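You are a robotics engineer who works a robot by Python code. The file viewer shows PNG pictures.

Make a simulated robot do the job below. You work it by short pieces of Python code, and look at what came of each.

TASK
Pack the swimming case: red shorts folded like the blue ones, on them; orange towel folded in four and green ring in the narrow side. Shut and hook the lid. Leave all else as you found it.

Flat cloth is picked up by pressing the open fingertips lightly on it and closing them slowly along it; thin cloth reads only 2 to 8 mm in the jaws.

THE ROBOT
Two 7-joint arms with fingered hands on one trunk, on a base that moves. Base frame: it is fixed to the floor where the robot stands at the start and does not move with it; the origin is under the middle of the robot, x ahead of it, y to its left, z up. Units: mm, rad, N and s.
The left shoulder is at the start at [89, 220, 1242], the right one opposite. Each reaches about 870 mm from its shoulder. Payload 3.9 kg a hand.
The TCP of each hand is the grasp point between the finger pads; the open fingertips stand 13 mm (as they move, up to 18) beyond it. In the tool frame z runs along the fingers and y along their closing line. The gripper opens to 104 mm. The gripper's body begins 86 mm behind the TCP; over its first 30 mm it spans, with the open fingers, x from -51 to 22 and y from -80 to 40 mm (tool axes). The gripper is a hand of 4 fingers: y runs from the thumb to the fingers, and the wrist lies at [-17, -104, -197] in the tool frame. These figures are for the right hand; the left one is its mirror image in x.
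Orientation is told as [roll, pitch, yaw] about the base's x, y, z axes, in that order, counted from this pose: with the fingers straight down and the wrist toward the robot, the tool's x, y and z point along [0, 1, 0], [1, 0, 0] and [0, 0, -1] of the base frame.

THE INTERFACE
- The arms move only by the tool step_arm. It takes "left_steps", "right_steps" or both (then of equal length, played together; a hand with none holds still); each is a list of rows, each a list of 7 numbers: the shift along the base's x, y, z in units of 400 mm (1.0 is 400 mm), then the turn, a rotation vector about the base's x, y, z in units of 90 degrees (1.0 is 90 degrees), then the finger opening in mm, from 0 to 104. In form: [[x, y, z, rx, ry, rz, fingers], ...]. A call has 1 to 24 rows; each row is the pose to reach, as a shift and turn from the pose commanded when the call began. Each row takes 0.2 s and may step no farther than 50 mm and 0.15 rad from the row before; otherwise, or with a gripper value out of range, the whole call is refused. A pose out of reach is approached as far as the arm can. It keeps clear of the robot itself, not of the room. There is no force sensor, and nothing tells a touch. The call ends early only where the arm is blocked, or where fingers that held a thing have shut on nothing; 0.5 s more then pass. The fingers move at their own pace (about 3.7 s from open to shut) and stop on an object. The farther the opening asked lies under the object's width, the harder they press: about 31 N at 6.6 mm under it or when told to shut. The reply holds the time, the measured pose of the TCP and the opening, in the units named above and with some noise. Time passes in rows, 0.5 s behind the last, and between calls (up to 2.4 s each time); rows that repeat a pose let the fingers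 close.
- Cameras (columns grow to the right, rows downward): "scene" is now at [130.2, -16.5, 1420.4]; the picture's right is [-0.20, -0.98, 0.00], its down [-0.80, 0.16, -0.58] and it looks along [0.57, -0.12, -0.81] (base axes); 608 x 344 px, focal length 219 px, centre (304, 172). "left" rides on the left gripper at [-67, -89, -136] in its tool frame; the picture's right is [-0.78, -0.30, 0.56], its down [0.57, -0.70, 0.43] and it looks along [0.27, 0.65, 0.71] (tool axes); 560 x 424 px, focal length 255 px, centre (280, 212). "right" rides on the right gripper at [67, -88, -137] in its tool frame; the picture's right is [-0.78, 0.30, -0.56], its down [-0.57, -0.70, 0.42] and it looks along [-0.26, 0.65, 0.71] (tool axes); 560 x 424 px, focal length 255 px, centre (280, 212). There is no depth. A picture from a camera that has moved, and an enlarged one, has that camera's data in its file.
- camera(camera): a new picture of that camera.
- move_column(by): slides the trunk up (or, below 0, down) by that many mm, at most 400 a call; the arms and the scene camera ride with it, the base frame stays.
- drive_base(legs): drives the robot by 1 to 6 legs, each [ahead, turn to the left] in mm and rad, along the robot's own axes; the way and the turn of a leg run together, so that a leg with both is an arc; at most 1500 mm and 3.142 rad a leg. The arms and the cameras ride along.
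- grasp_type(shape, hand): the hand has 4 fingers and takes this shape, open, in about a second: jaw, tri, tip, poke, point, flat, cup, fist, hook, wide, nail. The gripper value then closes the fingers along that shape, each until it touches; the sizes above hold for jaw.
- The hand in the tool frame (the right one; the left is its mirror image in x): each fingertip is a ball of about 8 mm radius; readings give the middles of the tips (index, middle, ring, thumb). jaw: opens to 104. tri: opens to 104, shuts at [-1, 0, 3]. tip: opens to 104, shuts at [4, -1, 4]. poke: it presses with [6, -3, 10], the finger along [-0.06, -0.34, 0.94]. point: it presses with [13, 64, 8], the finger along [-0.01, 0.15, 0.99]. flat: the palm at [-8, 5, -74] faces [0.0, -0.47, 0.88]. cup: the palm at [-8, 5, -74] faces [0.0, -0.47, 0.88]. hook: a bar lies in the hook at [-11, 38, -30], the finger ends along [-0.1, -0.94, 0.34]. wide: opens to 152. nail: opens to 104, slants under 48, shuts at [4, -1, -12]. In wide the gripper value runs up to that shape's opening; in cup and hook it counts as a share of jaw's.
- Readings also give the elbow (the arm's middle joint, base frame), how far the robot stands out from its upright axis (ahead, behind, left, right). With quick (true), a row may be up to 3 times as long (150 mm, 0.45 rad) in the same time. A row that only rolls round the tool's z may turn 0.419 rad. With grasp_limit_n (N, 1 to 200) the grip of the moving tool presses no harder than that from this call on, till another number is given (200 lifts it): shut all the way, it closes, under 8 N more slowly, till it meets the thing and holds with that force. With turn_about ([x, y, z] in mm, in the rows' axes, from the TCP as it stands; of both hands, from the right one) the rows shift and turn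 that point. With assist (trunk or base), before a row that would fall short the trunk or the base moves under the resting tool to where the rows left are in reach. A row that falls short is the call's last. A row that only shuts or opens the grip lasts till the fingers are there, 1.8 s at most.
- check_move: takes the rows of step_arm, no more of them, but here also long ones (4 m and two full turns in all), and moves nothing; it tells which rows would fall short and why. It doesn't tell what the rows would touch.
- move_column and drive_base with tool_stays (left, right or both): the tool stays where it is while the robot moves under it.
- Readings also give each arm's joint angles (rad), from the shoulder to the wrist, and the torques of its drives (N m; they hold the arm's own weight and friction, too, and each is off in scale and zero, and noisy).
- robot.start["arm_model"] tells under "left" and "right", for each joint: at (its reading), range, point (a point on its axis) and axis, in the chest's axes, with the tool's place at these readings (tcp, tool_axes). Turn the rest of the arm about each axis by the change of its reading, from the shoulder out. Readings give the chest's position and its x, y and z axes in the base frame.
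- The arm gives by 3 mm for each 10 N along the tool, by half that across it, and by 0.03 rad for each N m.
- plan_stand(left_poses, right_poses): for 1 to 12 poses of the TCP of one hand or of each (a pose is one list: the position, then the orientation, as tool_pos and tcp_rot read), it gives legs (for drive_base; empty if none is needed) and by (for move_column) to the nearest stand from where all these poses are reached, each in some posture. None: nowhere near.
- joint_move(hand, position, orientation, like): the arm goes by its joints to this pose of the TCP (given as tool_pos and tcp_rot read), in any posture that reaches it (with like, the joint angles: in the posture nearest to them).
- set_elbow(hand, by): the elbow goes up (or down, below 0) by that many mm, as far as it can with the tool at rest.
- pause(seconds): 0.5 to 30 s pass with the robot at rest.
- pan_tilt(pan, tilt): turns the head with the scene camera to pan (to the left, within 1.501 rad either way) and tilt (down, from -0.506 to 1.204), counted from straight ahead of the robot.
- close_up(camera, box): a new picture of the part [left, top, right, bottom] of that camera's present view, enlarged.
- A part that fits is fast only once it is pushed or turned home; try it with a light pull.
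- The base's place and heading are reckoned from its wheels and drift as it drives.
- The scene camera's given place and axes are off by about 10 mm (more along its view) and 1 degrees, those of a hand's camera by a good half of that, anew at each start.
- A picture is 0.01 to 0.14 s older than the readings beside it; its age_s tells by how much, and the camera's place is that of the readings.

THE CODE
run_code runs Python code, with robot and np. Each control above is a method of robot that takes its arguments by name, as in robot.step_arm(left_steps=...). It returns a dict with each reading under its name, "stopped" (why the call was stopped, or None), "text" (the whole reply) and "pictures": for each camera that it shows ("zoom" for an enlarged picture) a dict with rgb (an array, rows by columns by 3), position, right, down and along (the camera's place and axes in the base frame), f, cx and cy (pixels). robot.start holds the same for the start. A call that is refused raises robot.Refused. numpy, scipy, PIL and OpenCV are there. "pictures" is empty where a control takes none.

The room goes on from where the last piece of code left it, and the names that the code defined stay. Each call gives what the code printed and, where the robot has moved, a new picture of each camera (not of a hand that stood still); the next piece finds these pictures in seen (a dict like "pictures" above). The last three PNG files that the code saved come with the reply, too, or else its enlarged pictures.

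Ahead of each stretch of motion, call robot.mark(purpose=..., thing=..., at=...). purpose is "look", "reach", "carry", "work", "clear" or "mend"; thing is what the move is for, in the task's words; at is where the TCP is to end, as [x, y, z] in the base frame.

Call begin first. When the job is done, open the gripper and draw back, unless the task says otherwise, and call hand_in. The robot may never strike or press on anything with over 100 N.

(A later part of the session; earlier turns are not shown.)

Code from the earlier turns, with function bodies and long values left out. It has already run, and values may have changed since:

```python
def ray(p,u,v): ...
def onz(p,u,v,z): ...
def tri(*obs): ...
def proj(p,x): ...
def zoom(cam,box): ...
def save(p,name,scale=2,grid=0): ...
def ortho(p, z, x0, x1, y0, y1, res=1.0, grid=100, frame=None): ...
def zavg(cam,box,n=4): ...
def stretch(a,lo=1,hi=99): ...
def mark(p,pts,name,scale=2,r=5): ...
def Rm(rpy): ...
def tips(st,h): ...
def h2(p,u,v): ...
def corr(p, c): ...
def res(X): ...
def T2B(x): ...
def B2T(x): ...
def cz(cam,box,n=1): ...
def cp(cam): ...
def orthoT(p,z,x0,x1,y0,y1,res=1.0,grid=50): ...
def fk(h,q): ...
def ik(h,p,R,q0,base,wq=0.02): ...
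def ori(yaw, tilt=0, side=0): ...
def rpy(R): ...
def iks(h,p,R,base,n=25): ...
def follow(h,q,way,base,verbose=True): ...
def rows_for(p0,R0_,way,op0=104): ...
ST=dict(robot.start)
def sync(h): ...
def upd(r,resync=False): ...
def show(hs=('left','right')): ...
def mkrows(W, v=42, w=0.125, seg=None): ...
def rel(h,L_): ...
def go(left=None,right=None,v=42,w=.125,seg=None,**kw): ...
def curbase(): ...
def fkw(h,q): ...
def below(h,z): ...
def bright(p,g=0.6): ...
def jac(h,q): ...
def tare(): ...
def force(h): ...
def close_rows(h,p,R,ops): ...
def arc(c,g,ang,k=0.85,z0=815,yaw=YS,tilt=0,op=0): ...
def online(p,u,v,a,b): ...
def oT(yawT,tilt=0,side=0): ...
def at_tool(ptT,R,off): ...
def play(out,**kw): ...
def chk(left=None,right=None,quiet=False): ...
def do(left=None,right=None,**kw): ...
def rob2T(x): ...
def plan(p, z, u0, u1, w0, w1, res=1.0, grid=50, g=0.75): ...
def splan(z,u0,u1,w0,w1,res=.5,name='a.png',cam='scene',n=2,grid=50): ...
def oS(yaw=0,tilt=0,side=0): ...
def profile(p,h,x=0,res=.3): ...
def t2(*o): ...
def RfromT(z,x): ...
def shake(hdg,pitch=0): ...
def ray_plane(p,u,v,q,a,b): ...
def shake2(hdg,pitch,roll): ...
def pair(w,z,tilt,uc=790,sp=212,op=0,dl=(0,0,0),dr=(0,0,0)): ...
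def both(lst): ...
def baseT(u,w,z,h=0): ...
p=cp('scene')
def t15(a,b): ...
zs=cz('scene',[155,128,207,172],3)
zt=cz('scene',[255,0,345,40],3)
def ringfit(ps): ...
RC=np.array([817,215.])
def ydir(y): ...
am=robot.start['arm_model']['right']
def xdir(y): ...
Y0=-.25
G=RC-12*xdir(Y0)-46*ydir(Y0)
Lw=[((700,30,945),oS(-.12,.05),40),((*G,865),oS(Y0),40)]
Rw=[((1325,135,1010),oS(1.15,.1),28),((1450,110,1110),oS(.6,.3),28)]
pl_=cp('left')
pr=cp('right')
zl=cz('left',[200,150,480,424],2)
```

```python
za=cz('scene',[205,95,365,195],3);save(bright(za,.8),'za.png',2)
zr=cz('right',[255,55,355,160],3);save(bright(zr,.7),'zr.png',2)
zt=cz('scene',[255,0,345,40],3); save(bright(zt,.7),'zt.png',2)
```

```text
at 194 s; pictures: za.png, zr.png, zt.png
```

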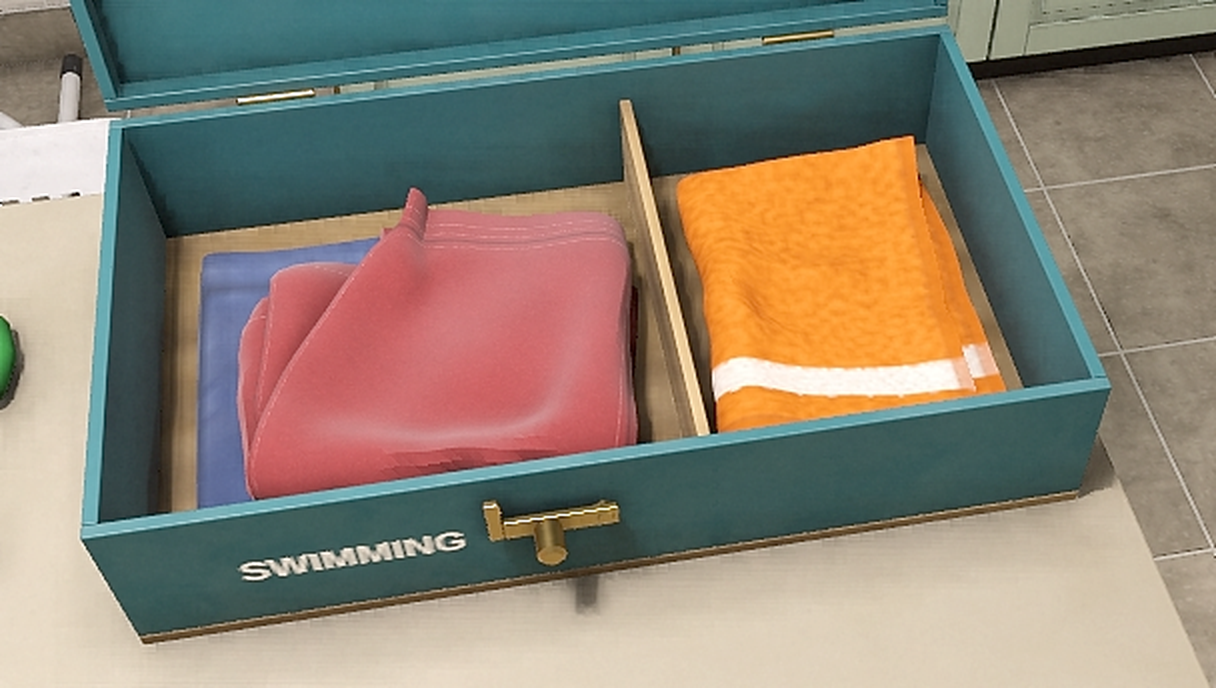

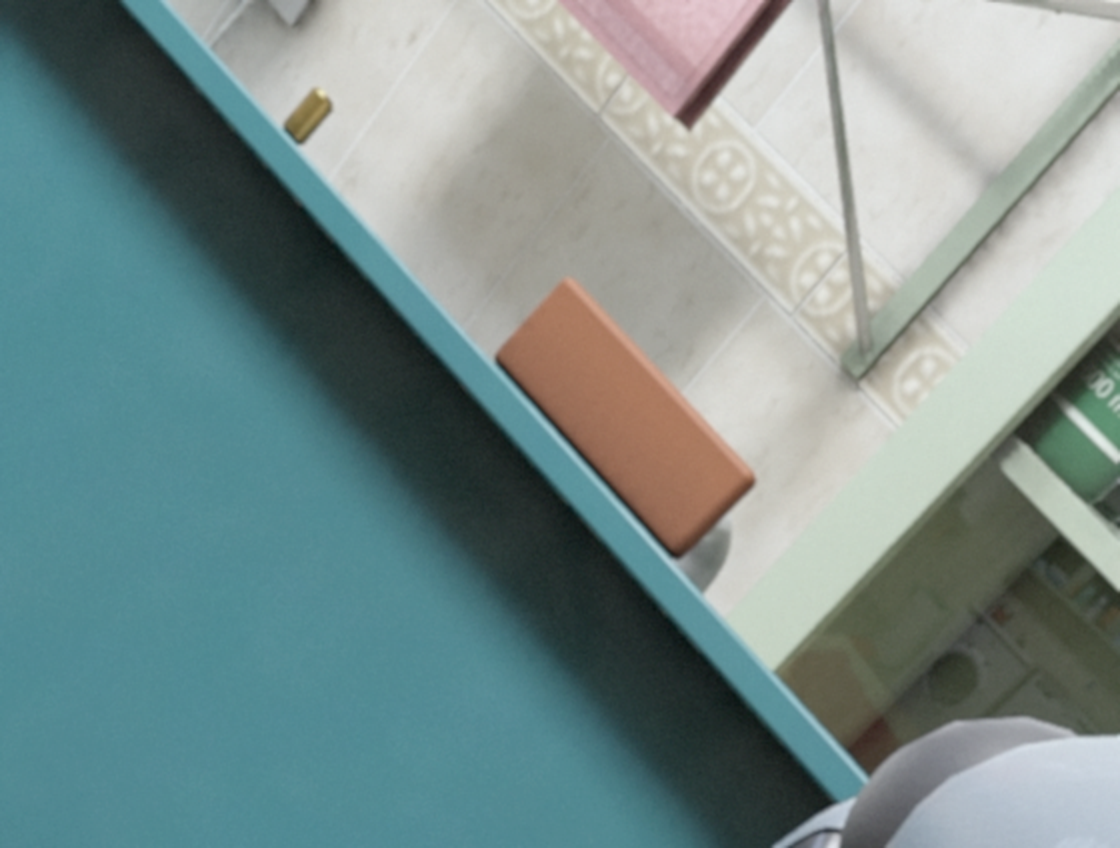

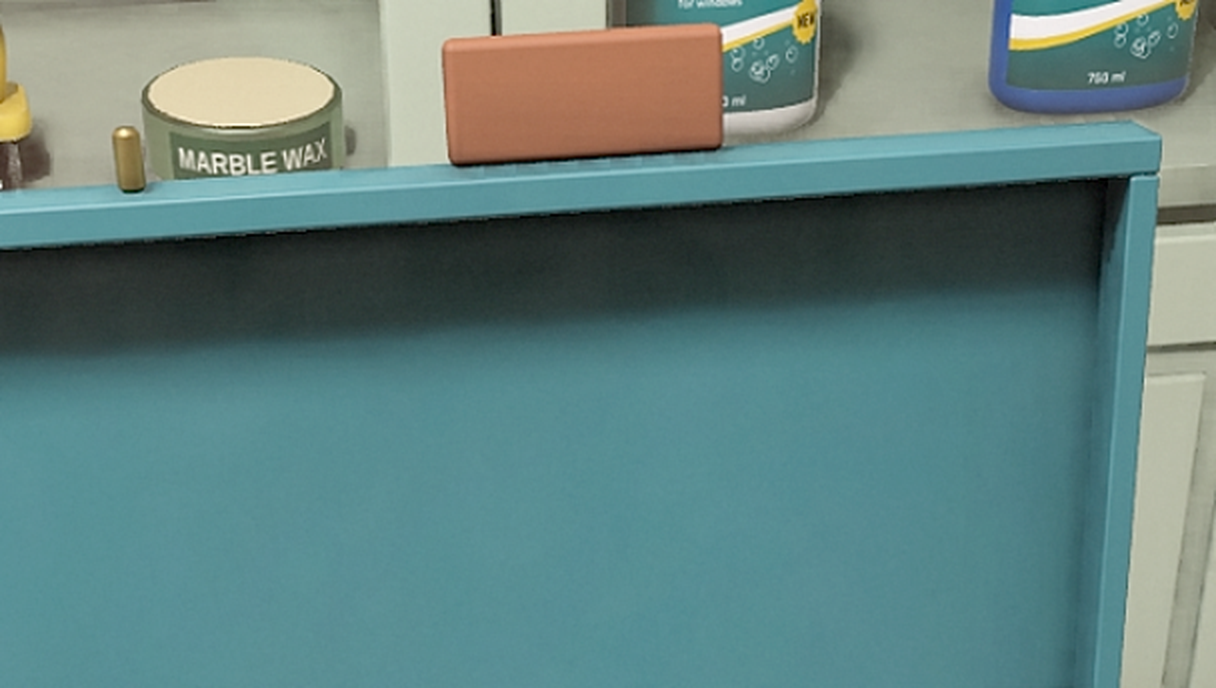

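```python
for nm,a,b in [('tab TL',(444,42),(568,279)),('tab TR',(721,27),(750,484)),('tab BL',(450,164),(496,357)),('tab BR',(722,149),(678,556)),('pin top',(124,128),(322,93)),('pin bot',(131,190),(295,136))]:
    print(nm,t2((zt,*a),(zr,*b)))
zr2=cz('right',[110,85,250,290],3);save(bright(zr2,.7),'zr2.png',2)
G=np.array([816,211.5])-12*xdir(Y0)-46*ydir(Y0);print(G)
tare()
r=do(left=[((*G,825),oS(Y0),40),((*G,813),oS(Y0),40)],seg=[2,2]);print(force('left'))
save(cp('left'),'l.png')
```

```text
tab TL (array([1237.,  362., 1166.]), [4.7, 4.7])
tab TR (array([1295.,  362., 1165.]), [5.0, 5.0])
tab BL (array([1237.,  359., 1146.]), [4.2, 4.2])
tab BR (array([1296.,  358., 1146.]), [3.7, 3.7])
pin top (array([1168.,  356., 1156.]), [4.9, 4.9])
pin bot (array([1168.,  356., 1145.]), [4.2, 4.2])
[792.992 169.899]
rows 4
left T [793.1 172.1 818. ] d [0.1 2.2 5. ] rot [ 0.007 -0.012  1.122] open 40.6 q [ 1.24  1.09 -1.88  1.08 -0.85  0.28  2.71] tq [10.85, 5.96, 4.9, -0.14, 0.14, 0.53, -0.14] elb [ 693. -212. 1194.]
t 195.4 base [991.9, -718.8, 1.377] chest [992.5, -721.0, 1203.8]
[0.2 3.6 5.6]
at 195 s; pictures: scene, left, zr2.png, l.png
```

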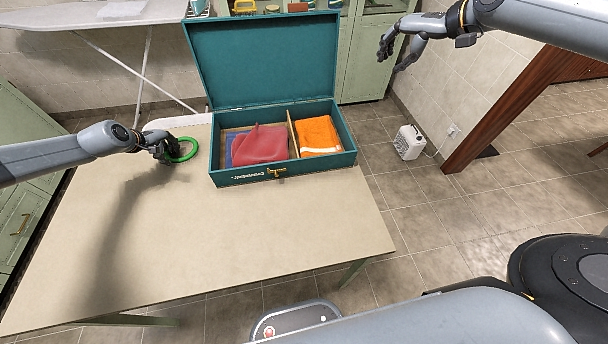

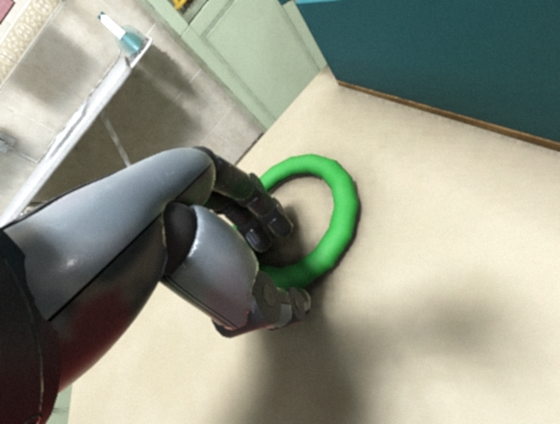

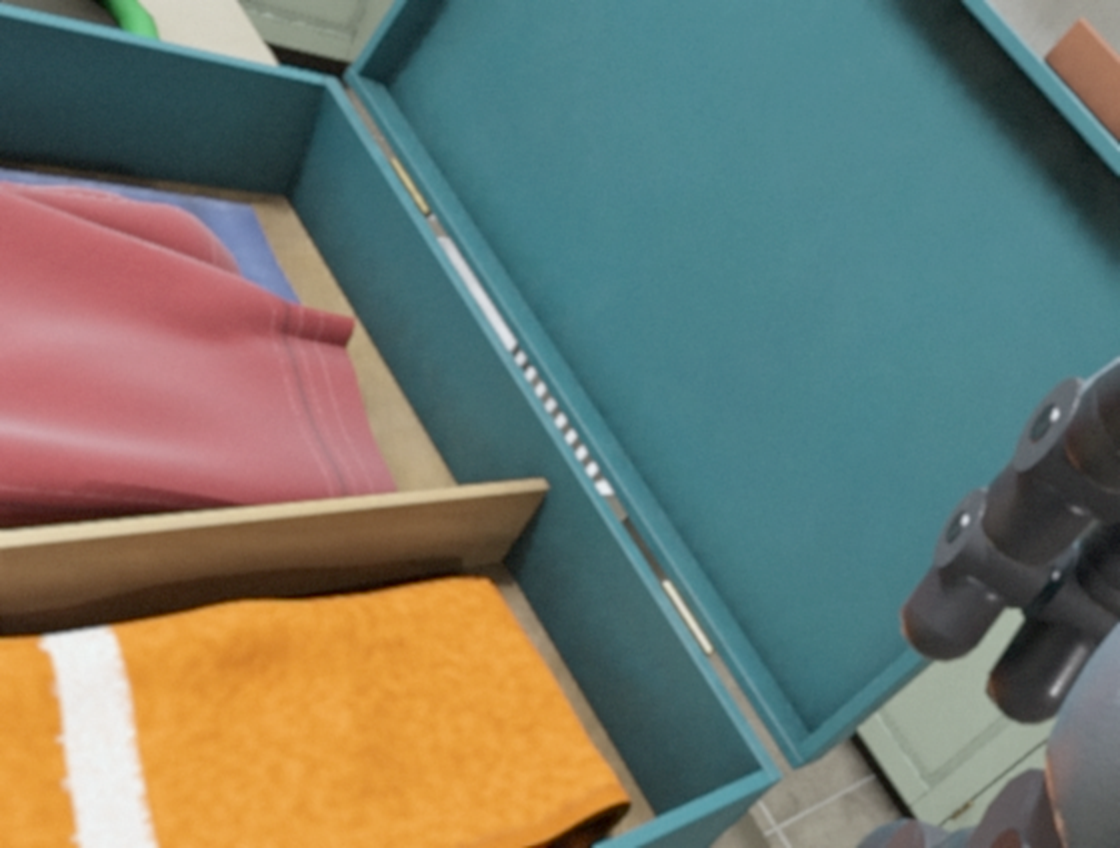

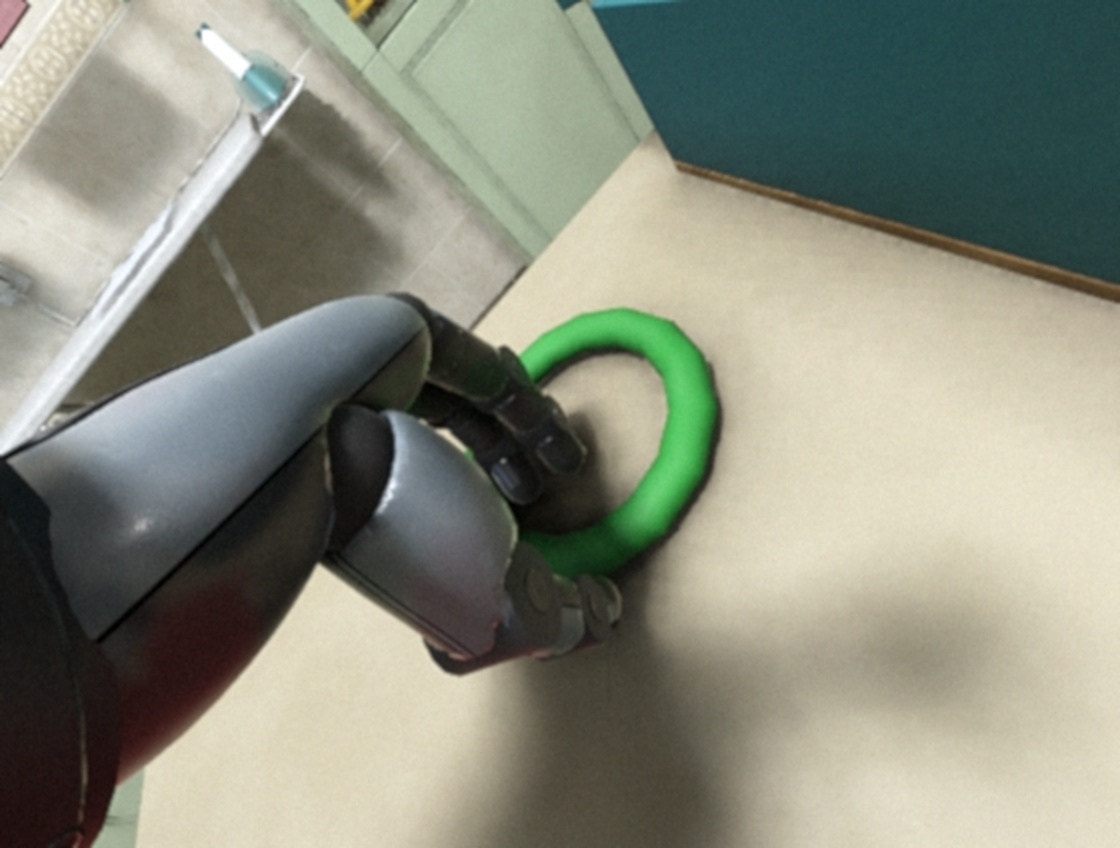

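```python
zs=cz('scene',[150,125,205,172],3); save(bright(zs,.6),'zs.png',2)
zl=cz('left',[230,140,370,320],3); save(bright(zl,.5),'zl.png',2)
print([B2T(np.array(t)).round(1) for t in tips(ST,'left')]);print(ST['left_fingertips'])
print(ringfit([zs]))
```

```text
[array([808.8, 197.6, 814.2]), array([789.5, 202.1, 814.8]), array([769. , 205.9, 817.4]), array([786.4, 145.8, 814.6])]
[[-9.0, 28.5, 4.1], [10.8, 28.2, 3.6], [31.6, 26.9, 1.1], [0.0, -27.2, 3.1]]
(array([816.7, 217.3,  49.7,   6.9]), np.float64(2.18))
at 195 s; pictures: zs.png, zl.png
```

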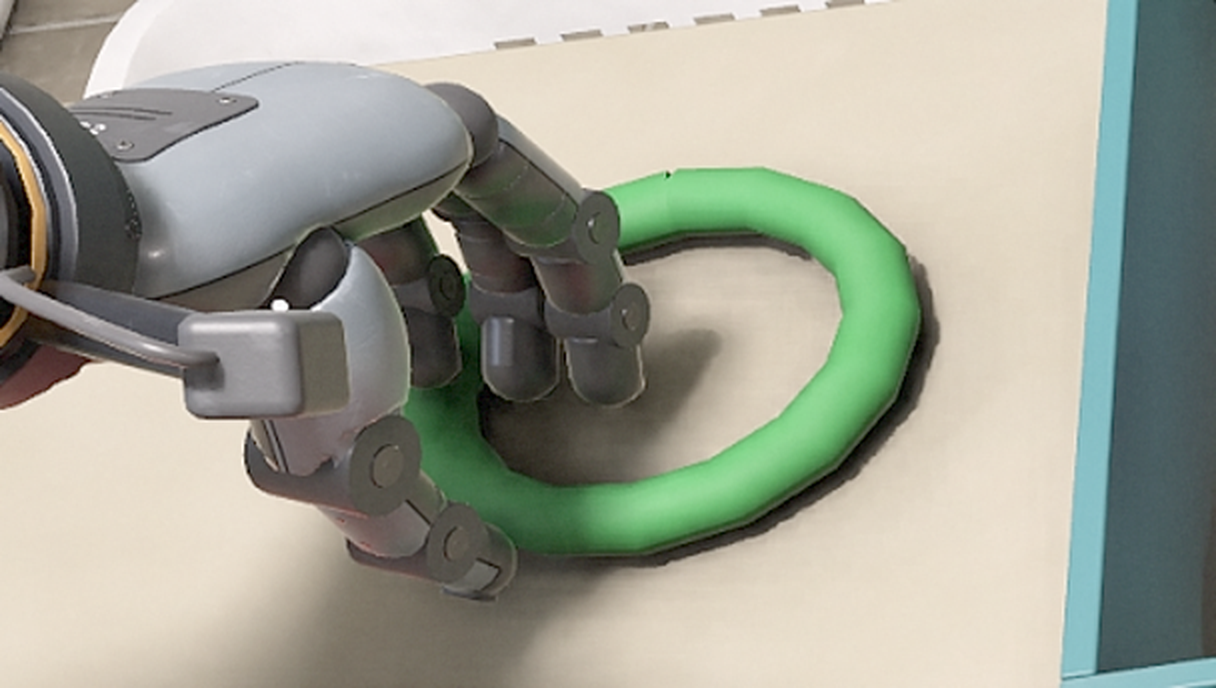

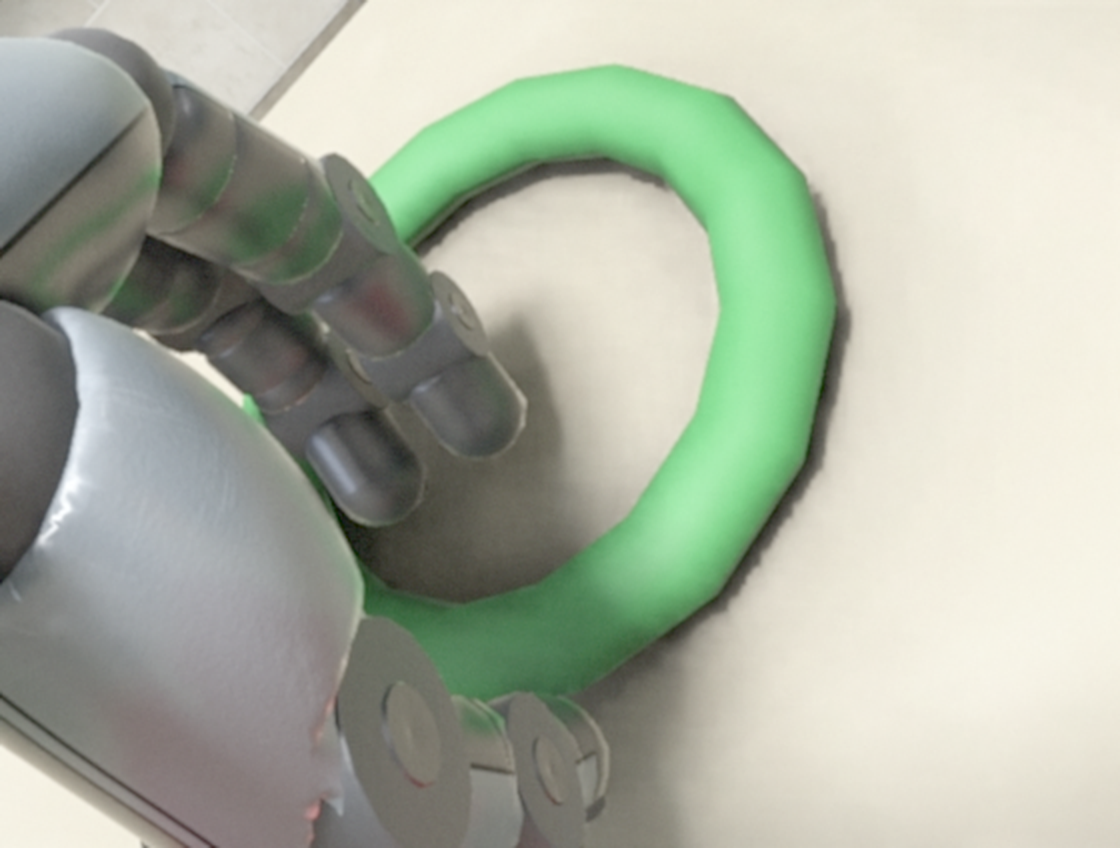

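```python
G2=np.array([816,212.5])+11*xdir(Y0)-46*ydir(Y0);print(G2)
robot.mark(purpose='mend',thing='green ring',at=T2B([*G2,812]).tolist())
r=do(left=[((*(G*.9+G2*.1),824),oS(Y0),40),((*(G*.15+G2*.85),823),oS(Y0),40),((*G2,812),oS(Y0),40)],seg=[1,1,2]);print(force('left'))
print([B2T(np.array(t)).round(1) for t in tips(ST,'left')])
zs=cz('scene',[150,125,205,172],1); save(bright(zs,.6),'zs.png',2)
```

```text
[815.277 165.209]
rows 4
left T [816.2 165.6 811.1] d [ 0.9  0.4 -0.9] rot [-0.002  0.002  1.12 ] open 40.6 q [ 1.3   1.06 -1.96  1.12 -0.89  0.25  2.82] tq [15.61, 6.88, 8.0, -1.66, 0.54, -0.51, -0.27] elb [ 700. -205. 1202.]
t 196.7 base [991.9, -718.8, 1.377] chest [992.0, -719.7, 1203.7]
[0.4 0.7 0. ]
[array([831.9, 191. , 807. ]), array([812.6, 195.6, 807.4]), array([792.1, 199.8, 809.9]), array([809.5, 139.2, 808.1])]
at 197 s; pictures: scene, left, zs.png
```

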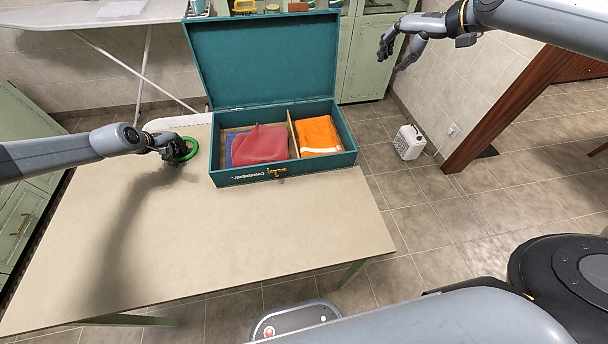

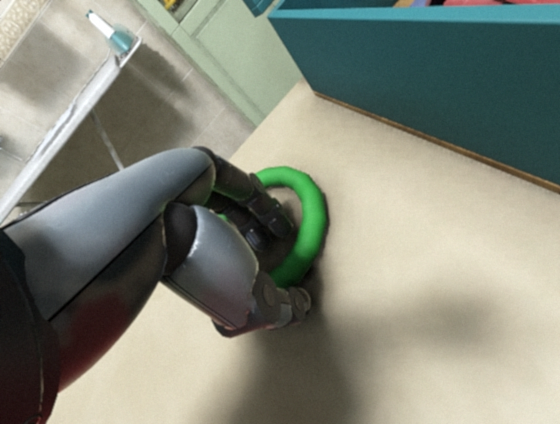

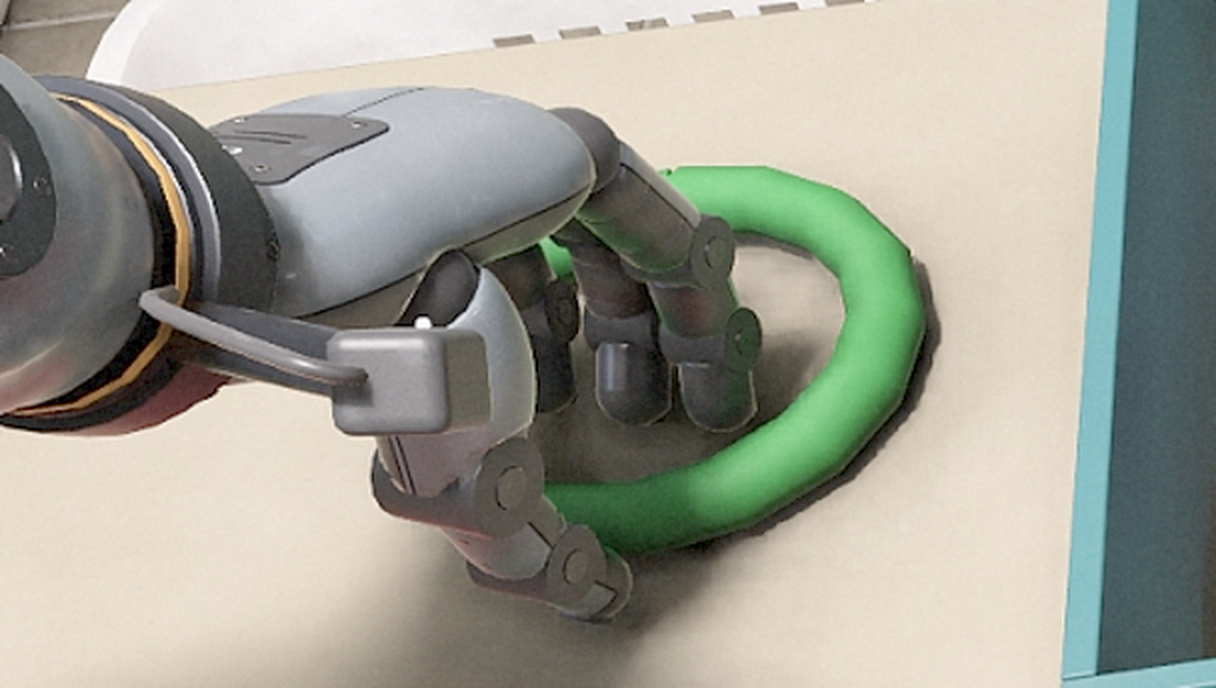

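```python
robot.mark(purpose='reach',thing='green ring',at=T2B([*G2,811]).tolist())
r=go(left=[((*G2,811),oS(Y0),40),((*G2,811),oS(Y0),0)],seg=[1,1],grasp_limit_n=20) if False else go(left=[((*G2,812),oS(Y0),0)],seg=[1],grasp_limit_n=20)
print(ST['left_fingertips'],force('left'))
zs=cz('scene',[150,125,205,172],1); save(bright(zs,.6),'zs.png',2)
```

```text
rows 1
left T [815.8 164.5 811.3] d [ 0.5 -0.7 -0.7] rot [-0.004  0.003  1.122] open 12.1 q [ 1.3   1.06 -1.96  1.12 -0.89  0.25  2.82] tq [16.08, 5.91, 8.23, -2.37, 0.52, -0.63, -0.33] elb [ 700. -206. 1202.]
t 199.4 base [991.9, -718.9, 1.377] chest [991.8, -720.2, 1203.7]
[[-8.6, 12.2, 3.8], [10.6, 7.2, 3.7], [29.7, 9.9, 0.1], [-0.5, -19.7, 3.0]] [ 0.3 -1.3  1.2]
at 199 s; pictures: scene, left, zs.png
```

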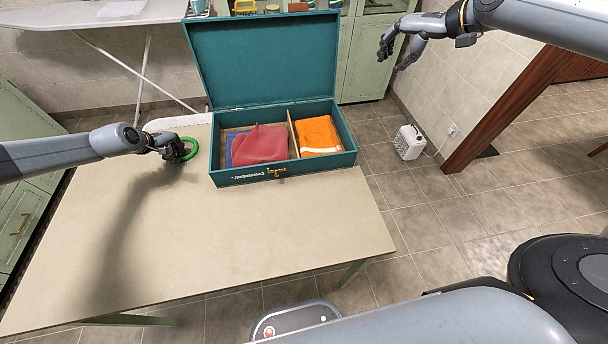

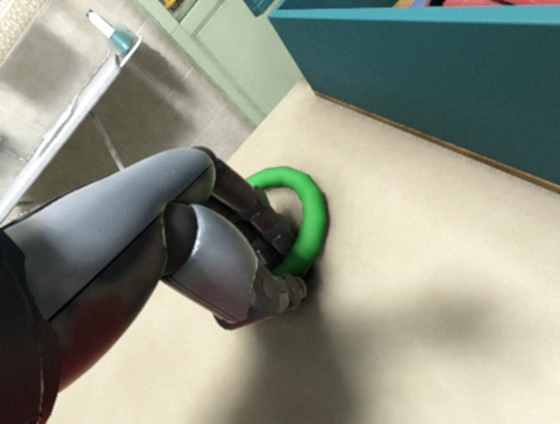

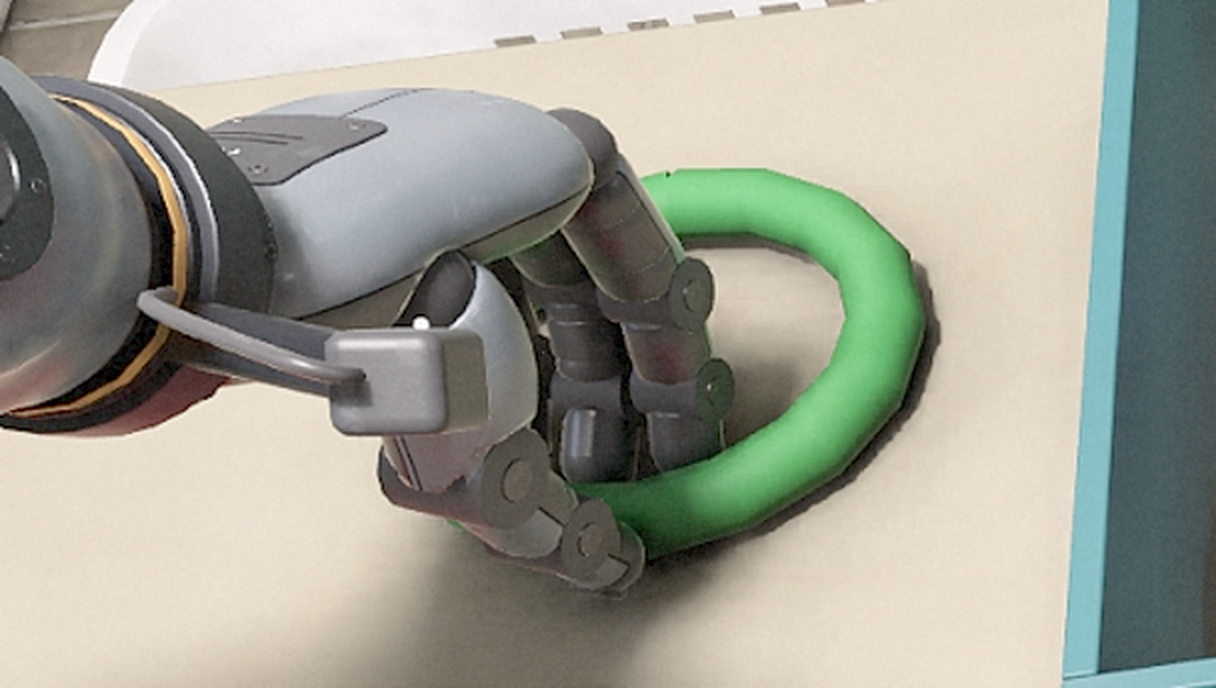

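```python
Y1=-.45
PC=np.array([1292,160.])
PL=PC+11*xdir(Y1)-46*ydir(Y1);print(PL)
robot.mark(purpose='carry',thing='green ring',at=T2B([*PL,836]).tolist())
r=do(left=[((*G2,828),oS(Y0),0),((835,158,900),oS(Y0),0)],seg=[2,3])
zs=cz('scene',[140,105,215,172],1); save(bright(zs,.7),'zs.png',2)
```

```text
[1281.897  113.795]
rows 5
left T [835.6 157.9 899.2] d [ 0.6 -0.1 -0.8] rot [0.    0.003 1.122] open 11.6 q [ 1.63  1.16 -2.18  1.33 -0.94  0.3   3.02] tq [16.05, 4.03, 9.24, -3.14, 0.71, -0.58, -0.26] elb [ 701. -213. 1280.]
t 200.9 base [991.9, -718.8, 1.377] chest [992.4, -720.1, 1203.9]
at 201 s; pictures: scene, left, zs.png
```

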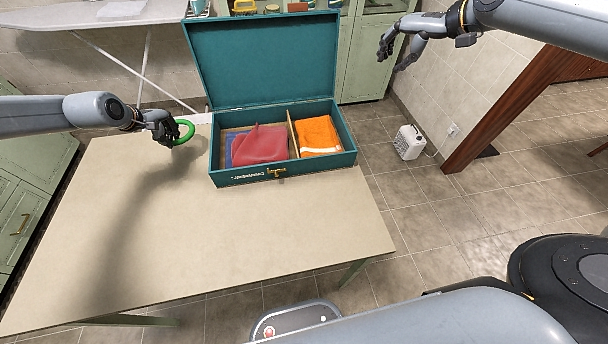

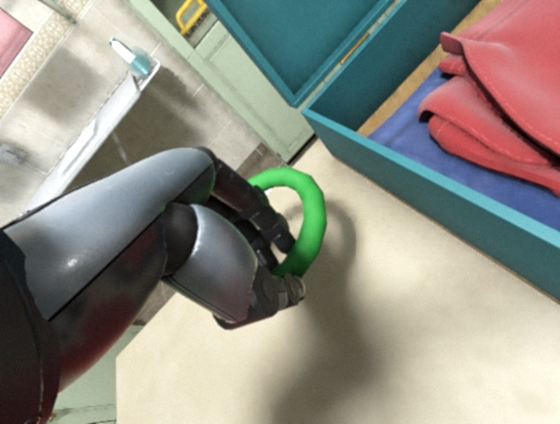

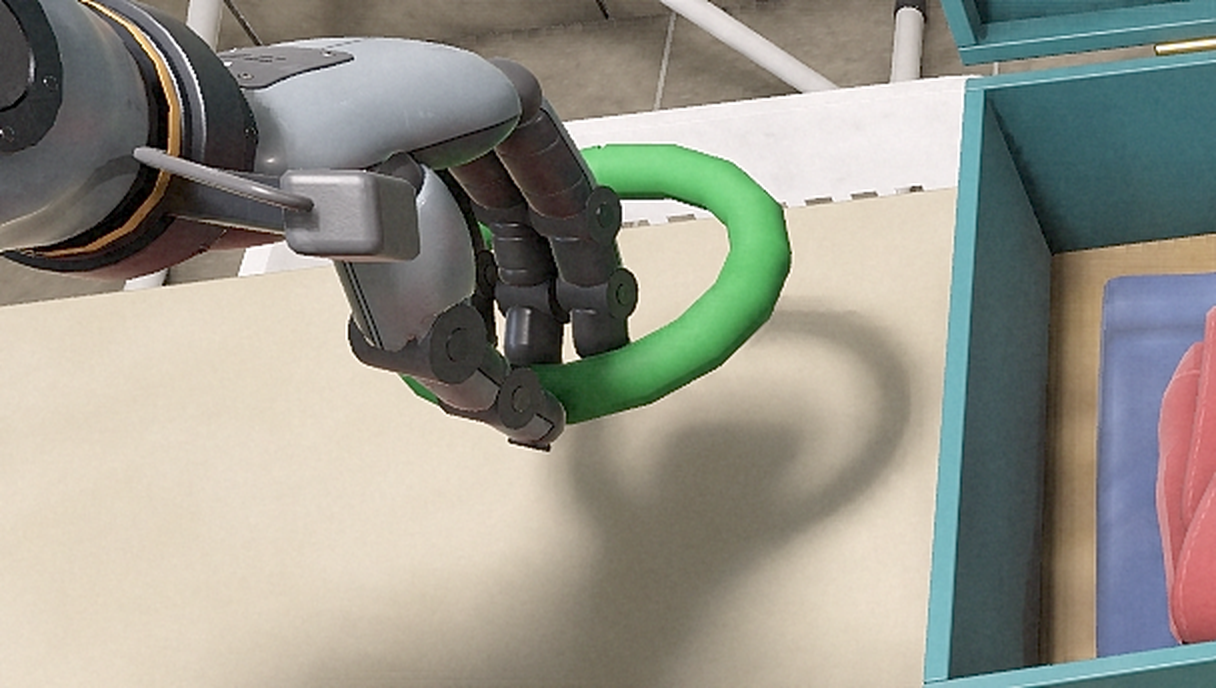

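```python
r=do(left=[((905,145,935),oS(-.28),0),((1210,118,930),oS(-.42),0),((*PL,895),oS(Y1),0),((*PL,852),oS(Y1),0)],v=40)
zs=cz('scene',[275,100,370,175],1); save(bright(zs,.8),'zs.png',2)
zr=cz('right',[0,170,260,400],2);save(bright(zr,.8),'zr.png',2)
tare()
```

```text
14 rows; ['left hand would fall short: row 3, 4, 5, 6, 7, 8, 9, 10, 11, 12, 13, 14 (row 3: joint 3, 7 at its end (1 is at the shoulder); short by 13.0 mm and 0.017 rad; another posture of the arm reaches the last pose; with assist the robot looks for a place from which the rows are in reach)']
Traceback (most recent call last):
  File "code116", line 1, in <module>
    r=do(left=[((905,145,935),oS(-.28),0),((1210,118,930),oS(-.42),0),((*PL,895),oS(Y1),0),((*PL,852),oS(Y1),0)],v=40)
  File "code36", line 26, in do
    assert chk(left,right,True),'not in reach'
           ~~~^^^^^^^^^^^^^^^^^
AssertionError: not in reach
at 201 s; pictures: scene
```

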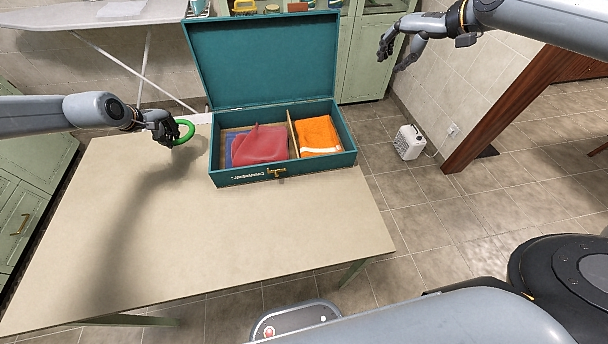

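```python
print(robot.start['arm_model']['left']['range'])
PC=np.array([1297,160.])
for ya,yb,yc in ((-.45,-.8,-.7),(-.5,-.9,-.9),(-.55,-1.1,-1.0),(-.55,-1.2,-1.2)):
    PL=PC+11*xdir(yc)-46*ydir(yc)
    way=[((905,145,935),oS(ya),0),((1200,122,930),oS(yb),0),((*PL,895),oS(yc),0),((*PL,835),oS(yc),0)]
    print(ya,yb,yc,PL.round());chk(left=way)
```

```text
[[-1.15192, 2.96706], [-0.40143, 2.56563], [-2.56563, 2.56563], [0.03491, 2.51327], [-2.86234, 2.86234], [-2.00713, 2.00713], [-3.00197, 3.00197]]
-0.45 -0.8 -0.7 [1276.  118.]
14 rows; ['every row is in reach']
-0.5 -0.9 -0.9 [1268.  123.]
14 rows; ['every row is in reach']
-0.55 -1.1 -1.0 [1264.  126.]
15 rows; ['every row is in reach']
-0.55 -1.2 -1.2 [1258.  133.]
15 rows; ['every row is in reach']
at 201 s; pictures: scene
```

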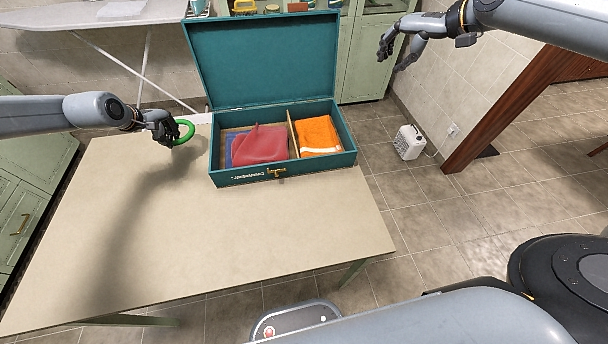

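```python
Y1=-.8
PL=PC+11*xdir(Y1)-46*ydir(Y1);print(PL)
robot.mark(purpose='carry',thing='green ring',at=T2B([*PL,834]).tolist())
r=do(left=[((905,145,935),oS(-.48),0),((1205,122,930),oS(-.82),0),((*PL,895),oS(Y1),0),((*PL,850),oS(Y1),0)],v=40)
zs=cz('scene',[275,100,370,175],1); save(bright(zs,.8),'zs.png',2)
zr=cz('right',[0,170,260,400],2);save(bright(zr,.8),'zr.png',2)
tare()
```

```text
[1271.665  120.061]
rows 14
left T [1271.8  119.9  849.4] d [ 0.1 -0.2 -0.6] rot [-0.009  0.002  0.569] open 11.3 q [ 1.66  0.17 -2.18  0.86 -0.69  0.32  2.96] tq [17.53, 6.07, 7.08, -4.71, 0.74, -0.53, -0.28] elb [ 956. -134. 1217.]
t 204.6 base [991.9, -718.8, 1.377] chest [992.3, -719.5, 1204.2]
at 205 s; pictures: scene, left, zs.png, zr.png
```

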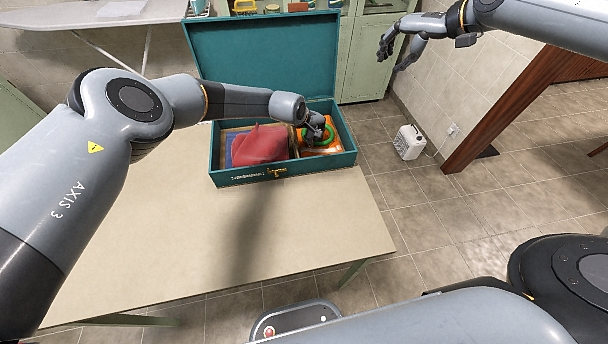

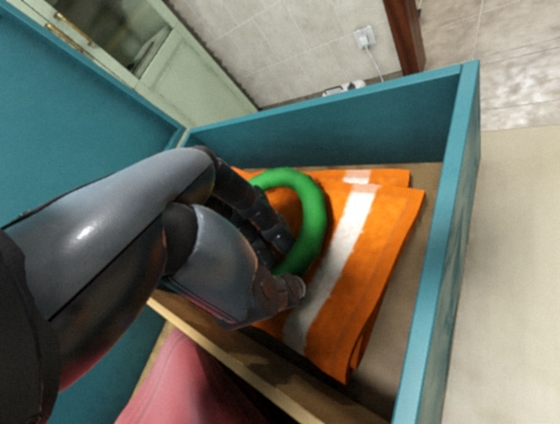

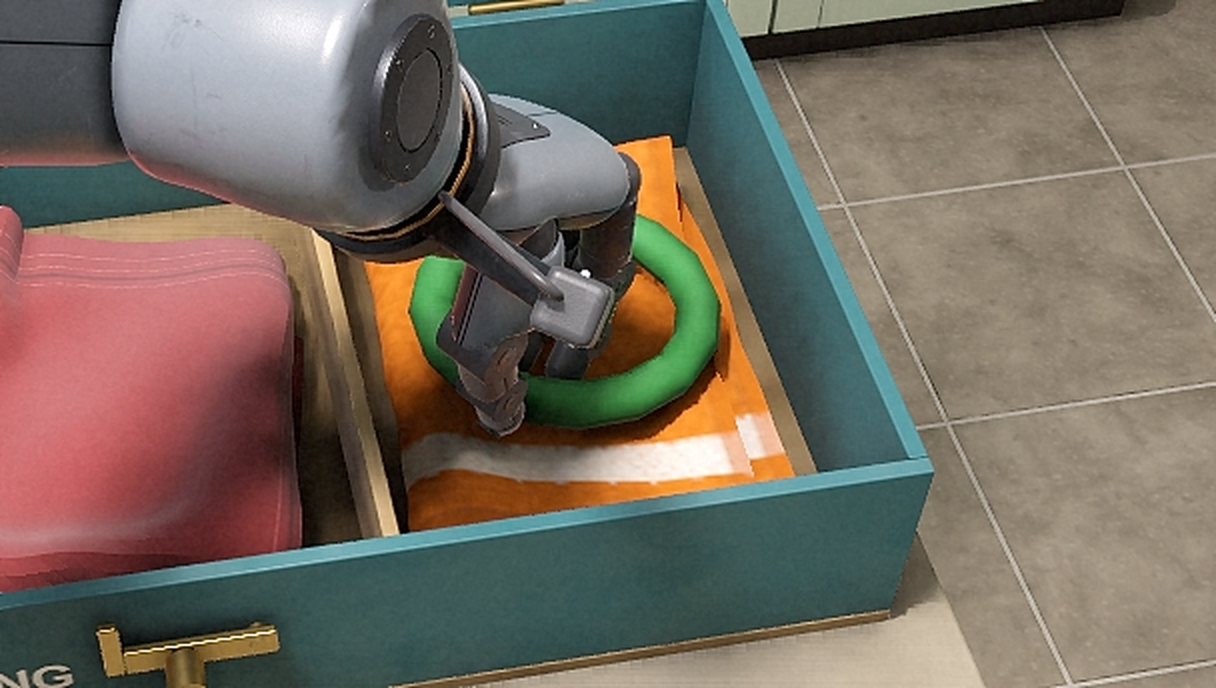

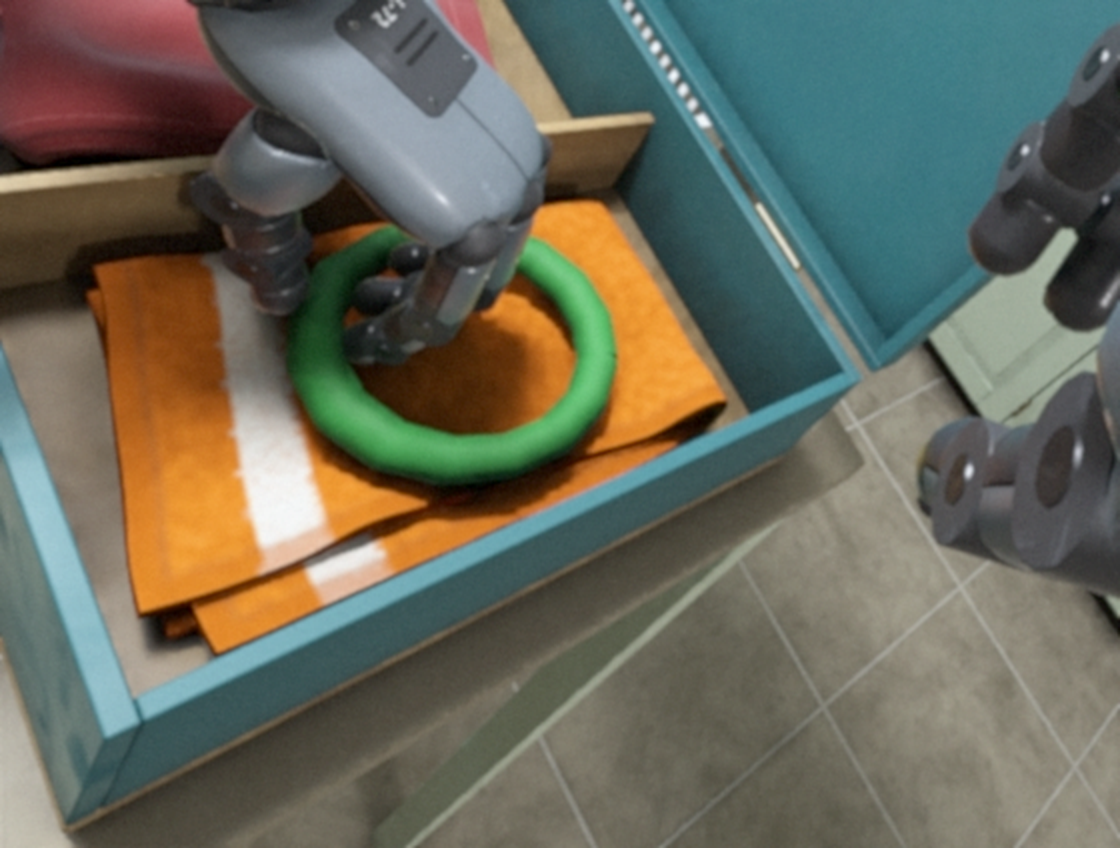

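```python
PL2=PL+[-3,2]
r=do(left=[((*PL2,835),oS(Y1),0)],seg=[2]);print(force('left'))
zr=cz('right',[0,170,260,400],2);save(bright(zr,.8),'zr.png',2)
zs=cz('scene',[275,100,370,175],1); save(bright(zs,.8),'zs.png',2)
```

```text
rows 2
left T [1268.7  122.2  835.4] d [0.  0.2 0.4] rot [-0.002  0.002  0.569] open 9.1 q [ 1.62  0.15 -2.18  0.82 -0.69  0.32  2.93] tq [16.64, 5.18, 4.92, -3.95, 0.26, -0.17, -0.36] elb [ 957. -135. 1203.]
t 205.6 base [991.9, -718.8, 1.377] chest [991.9, -720.2, 1204.2]
[ 0.7 -0.4  3.9]
at 206 s; pictures: scene, left, zr.png, zs.png
```

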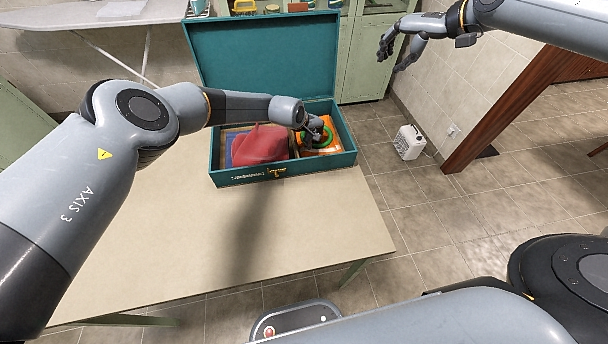

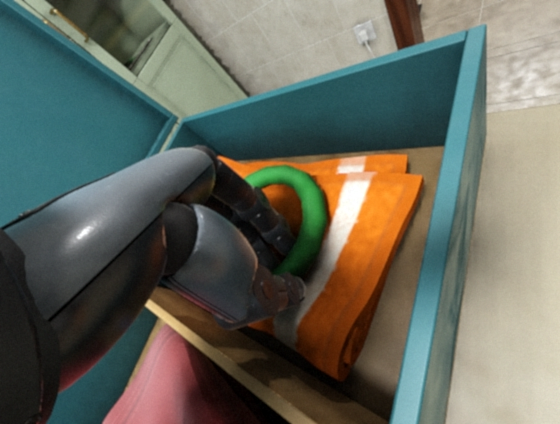

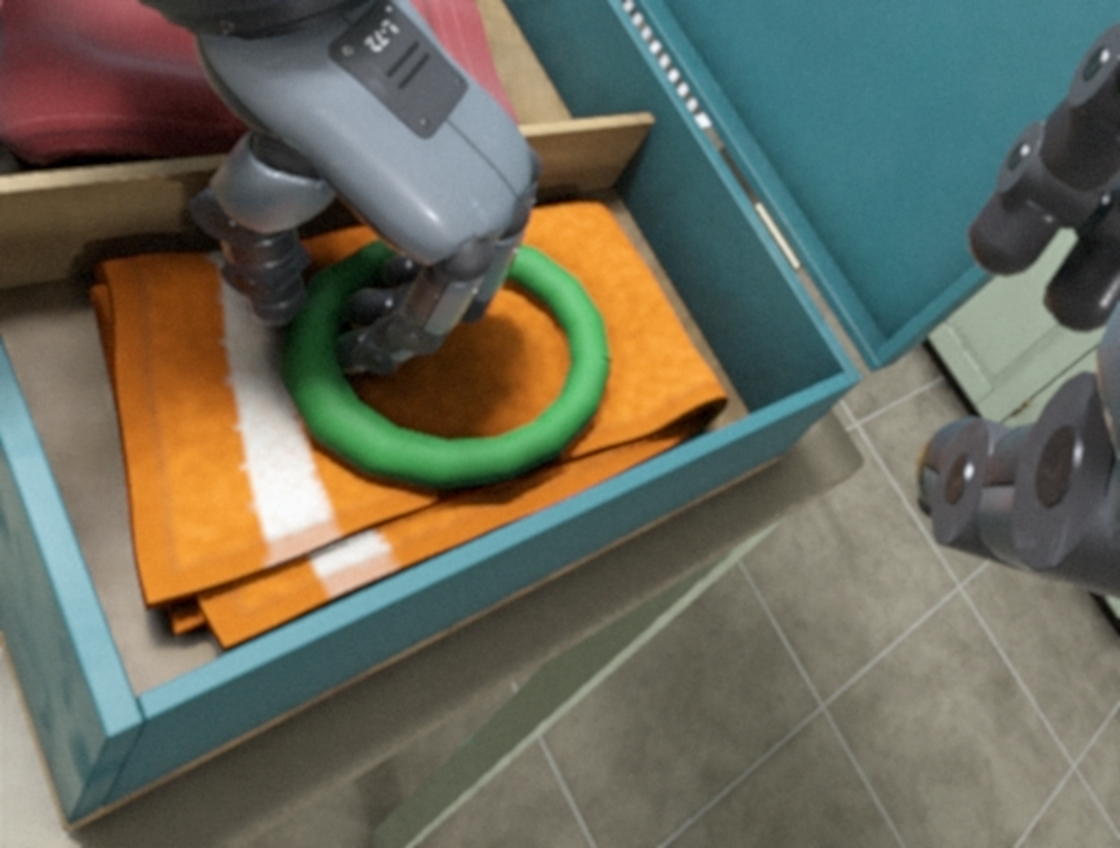

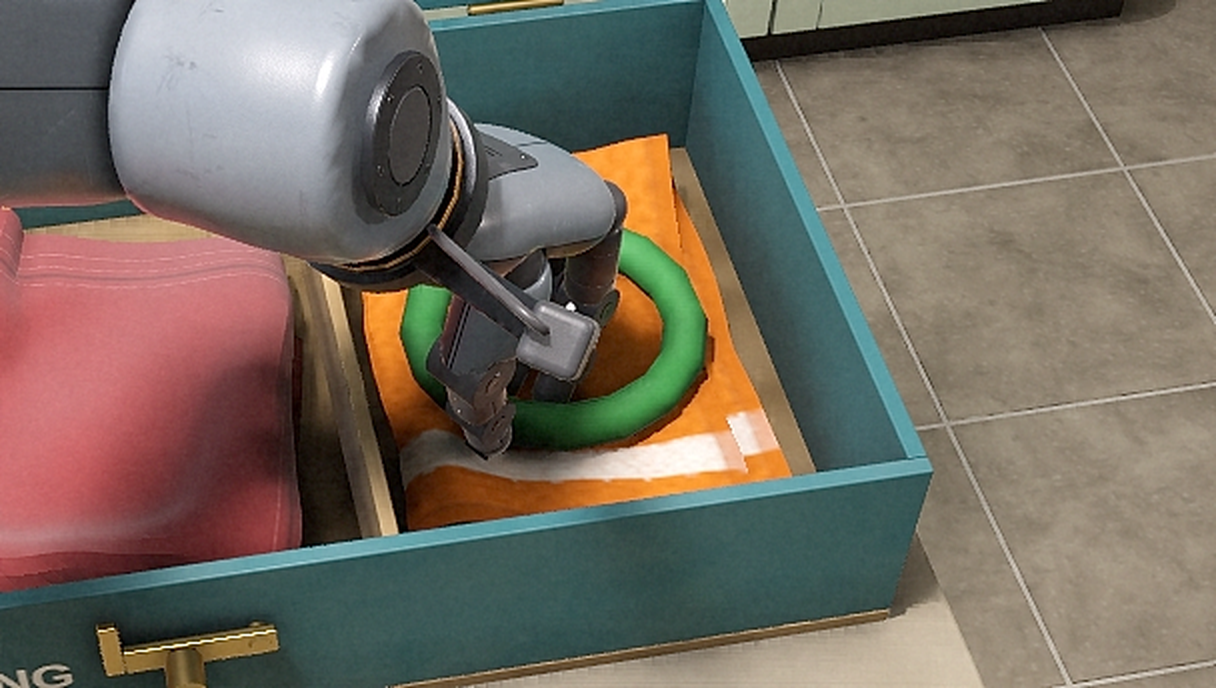

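```python
robot.mark(purpose='clear',thing='green ring',at=T2B([840,10,965]).tolist())
way=[((*PL2,838),oS(Y1),32),((*PL2,900),oS(Y1),32),((1180,85,960),oS(-.85,.08),32),((840,10,965),oS(-.9,.3),32)]
r=do(left=way,seg=[3,2,0,0],v=45)
save(bright(cp('left'),.8),'l.png')
zr=cz('right',[0,170,260,400],2);save(bright(zr,.8),'zr.png',2)
za=cz('scene',[205,95,365,195],3);save(bright(za,.8),'za.png',2)
```

```text
rows 17
left T [839.3  11.  964.5] d [-0.7  1.  -0.5] rot [-0.003 -0.295  0.473] open 33.5 q [ 0.94  1.77 -1.47  1.93 -0.18  0.45  1.48] tq [7.69, 8.9, 10.08, 0.58, 0.46, 0.33, -0.21] elb [ 612. -377. 1264.]
t 210.2 base [991.9, -718.8, 1.377] chest [992.2, -719.4, 1203.2]
at 210 s; pictures: scene, left, l.png, zr.png, za.png
```

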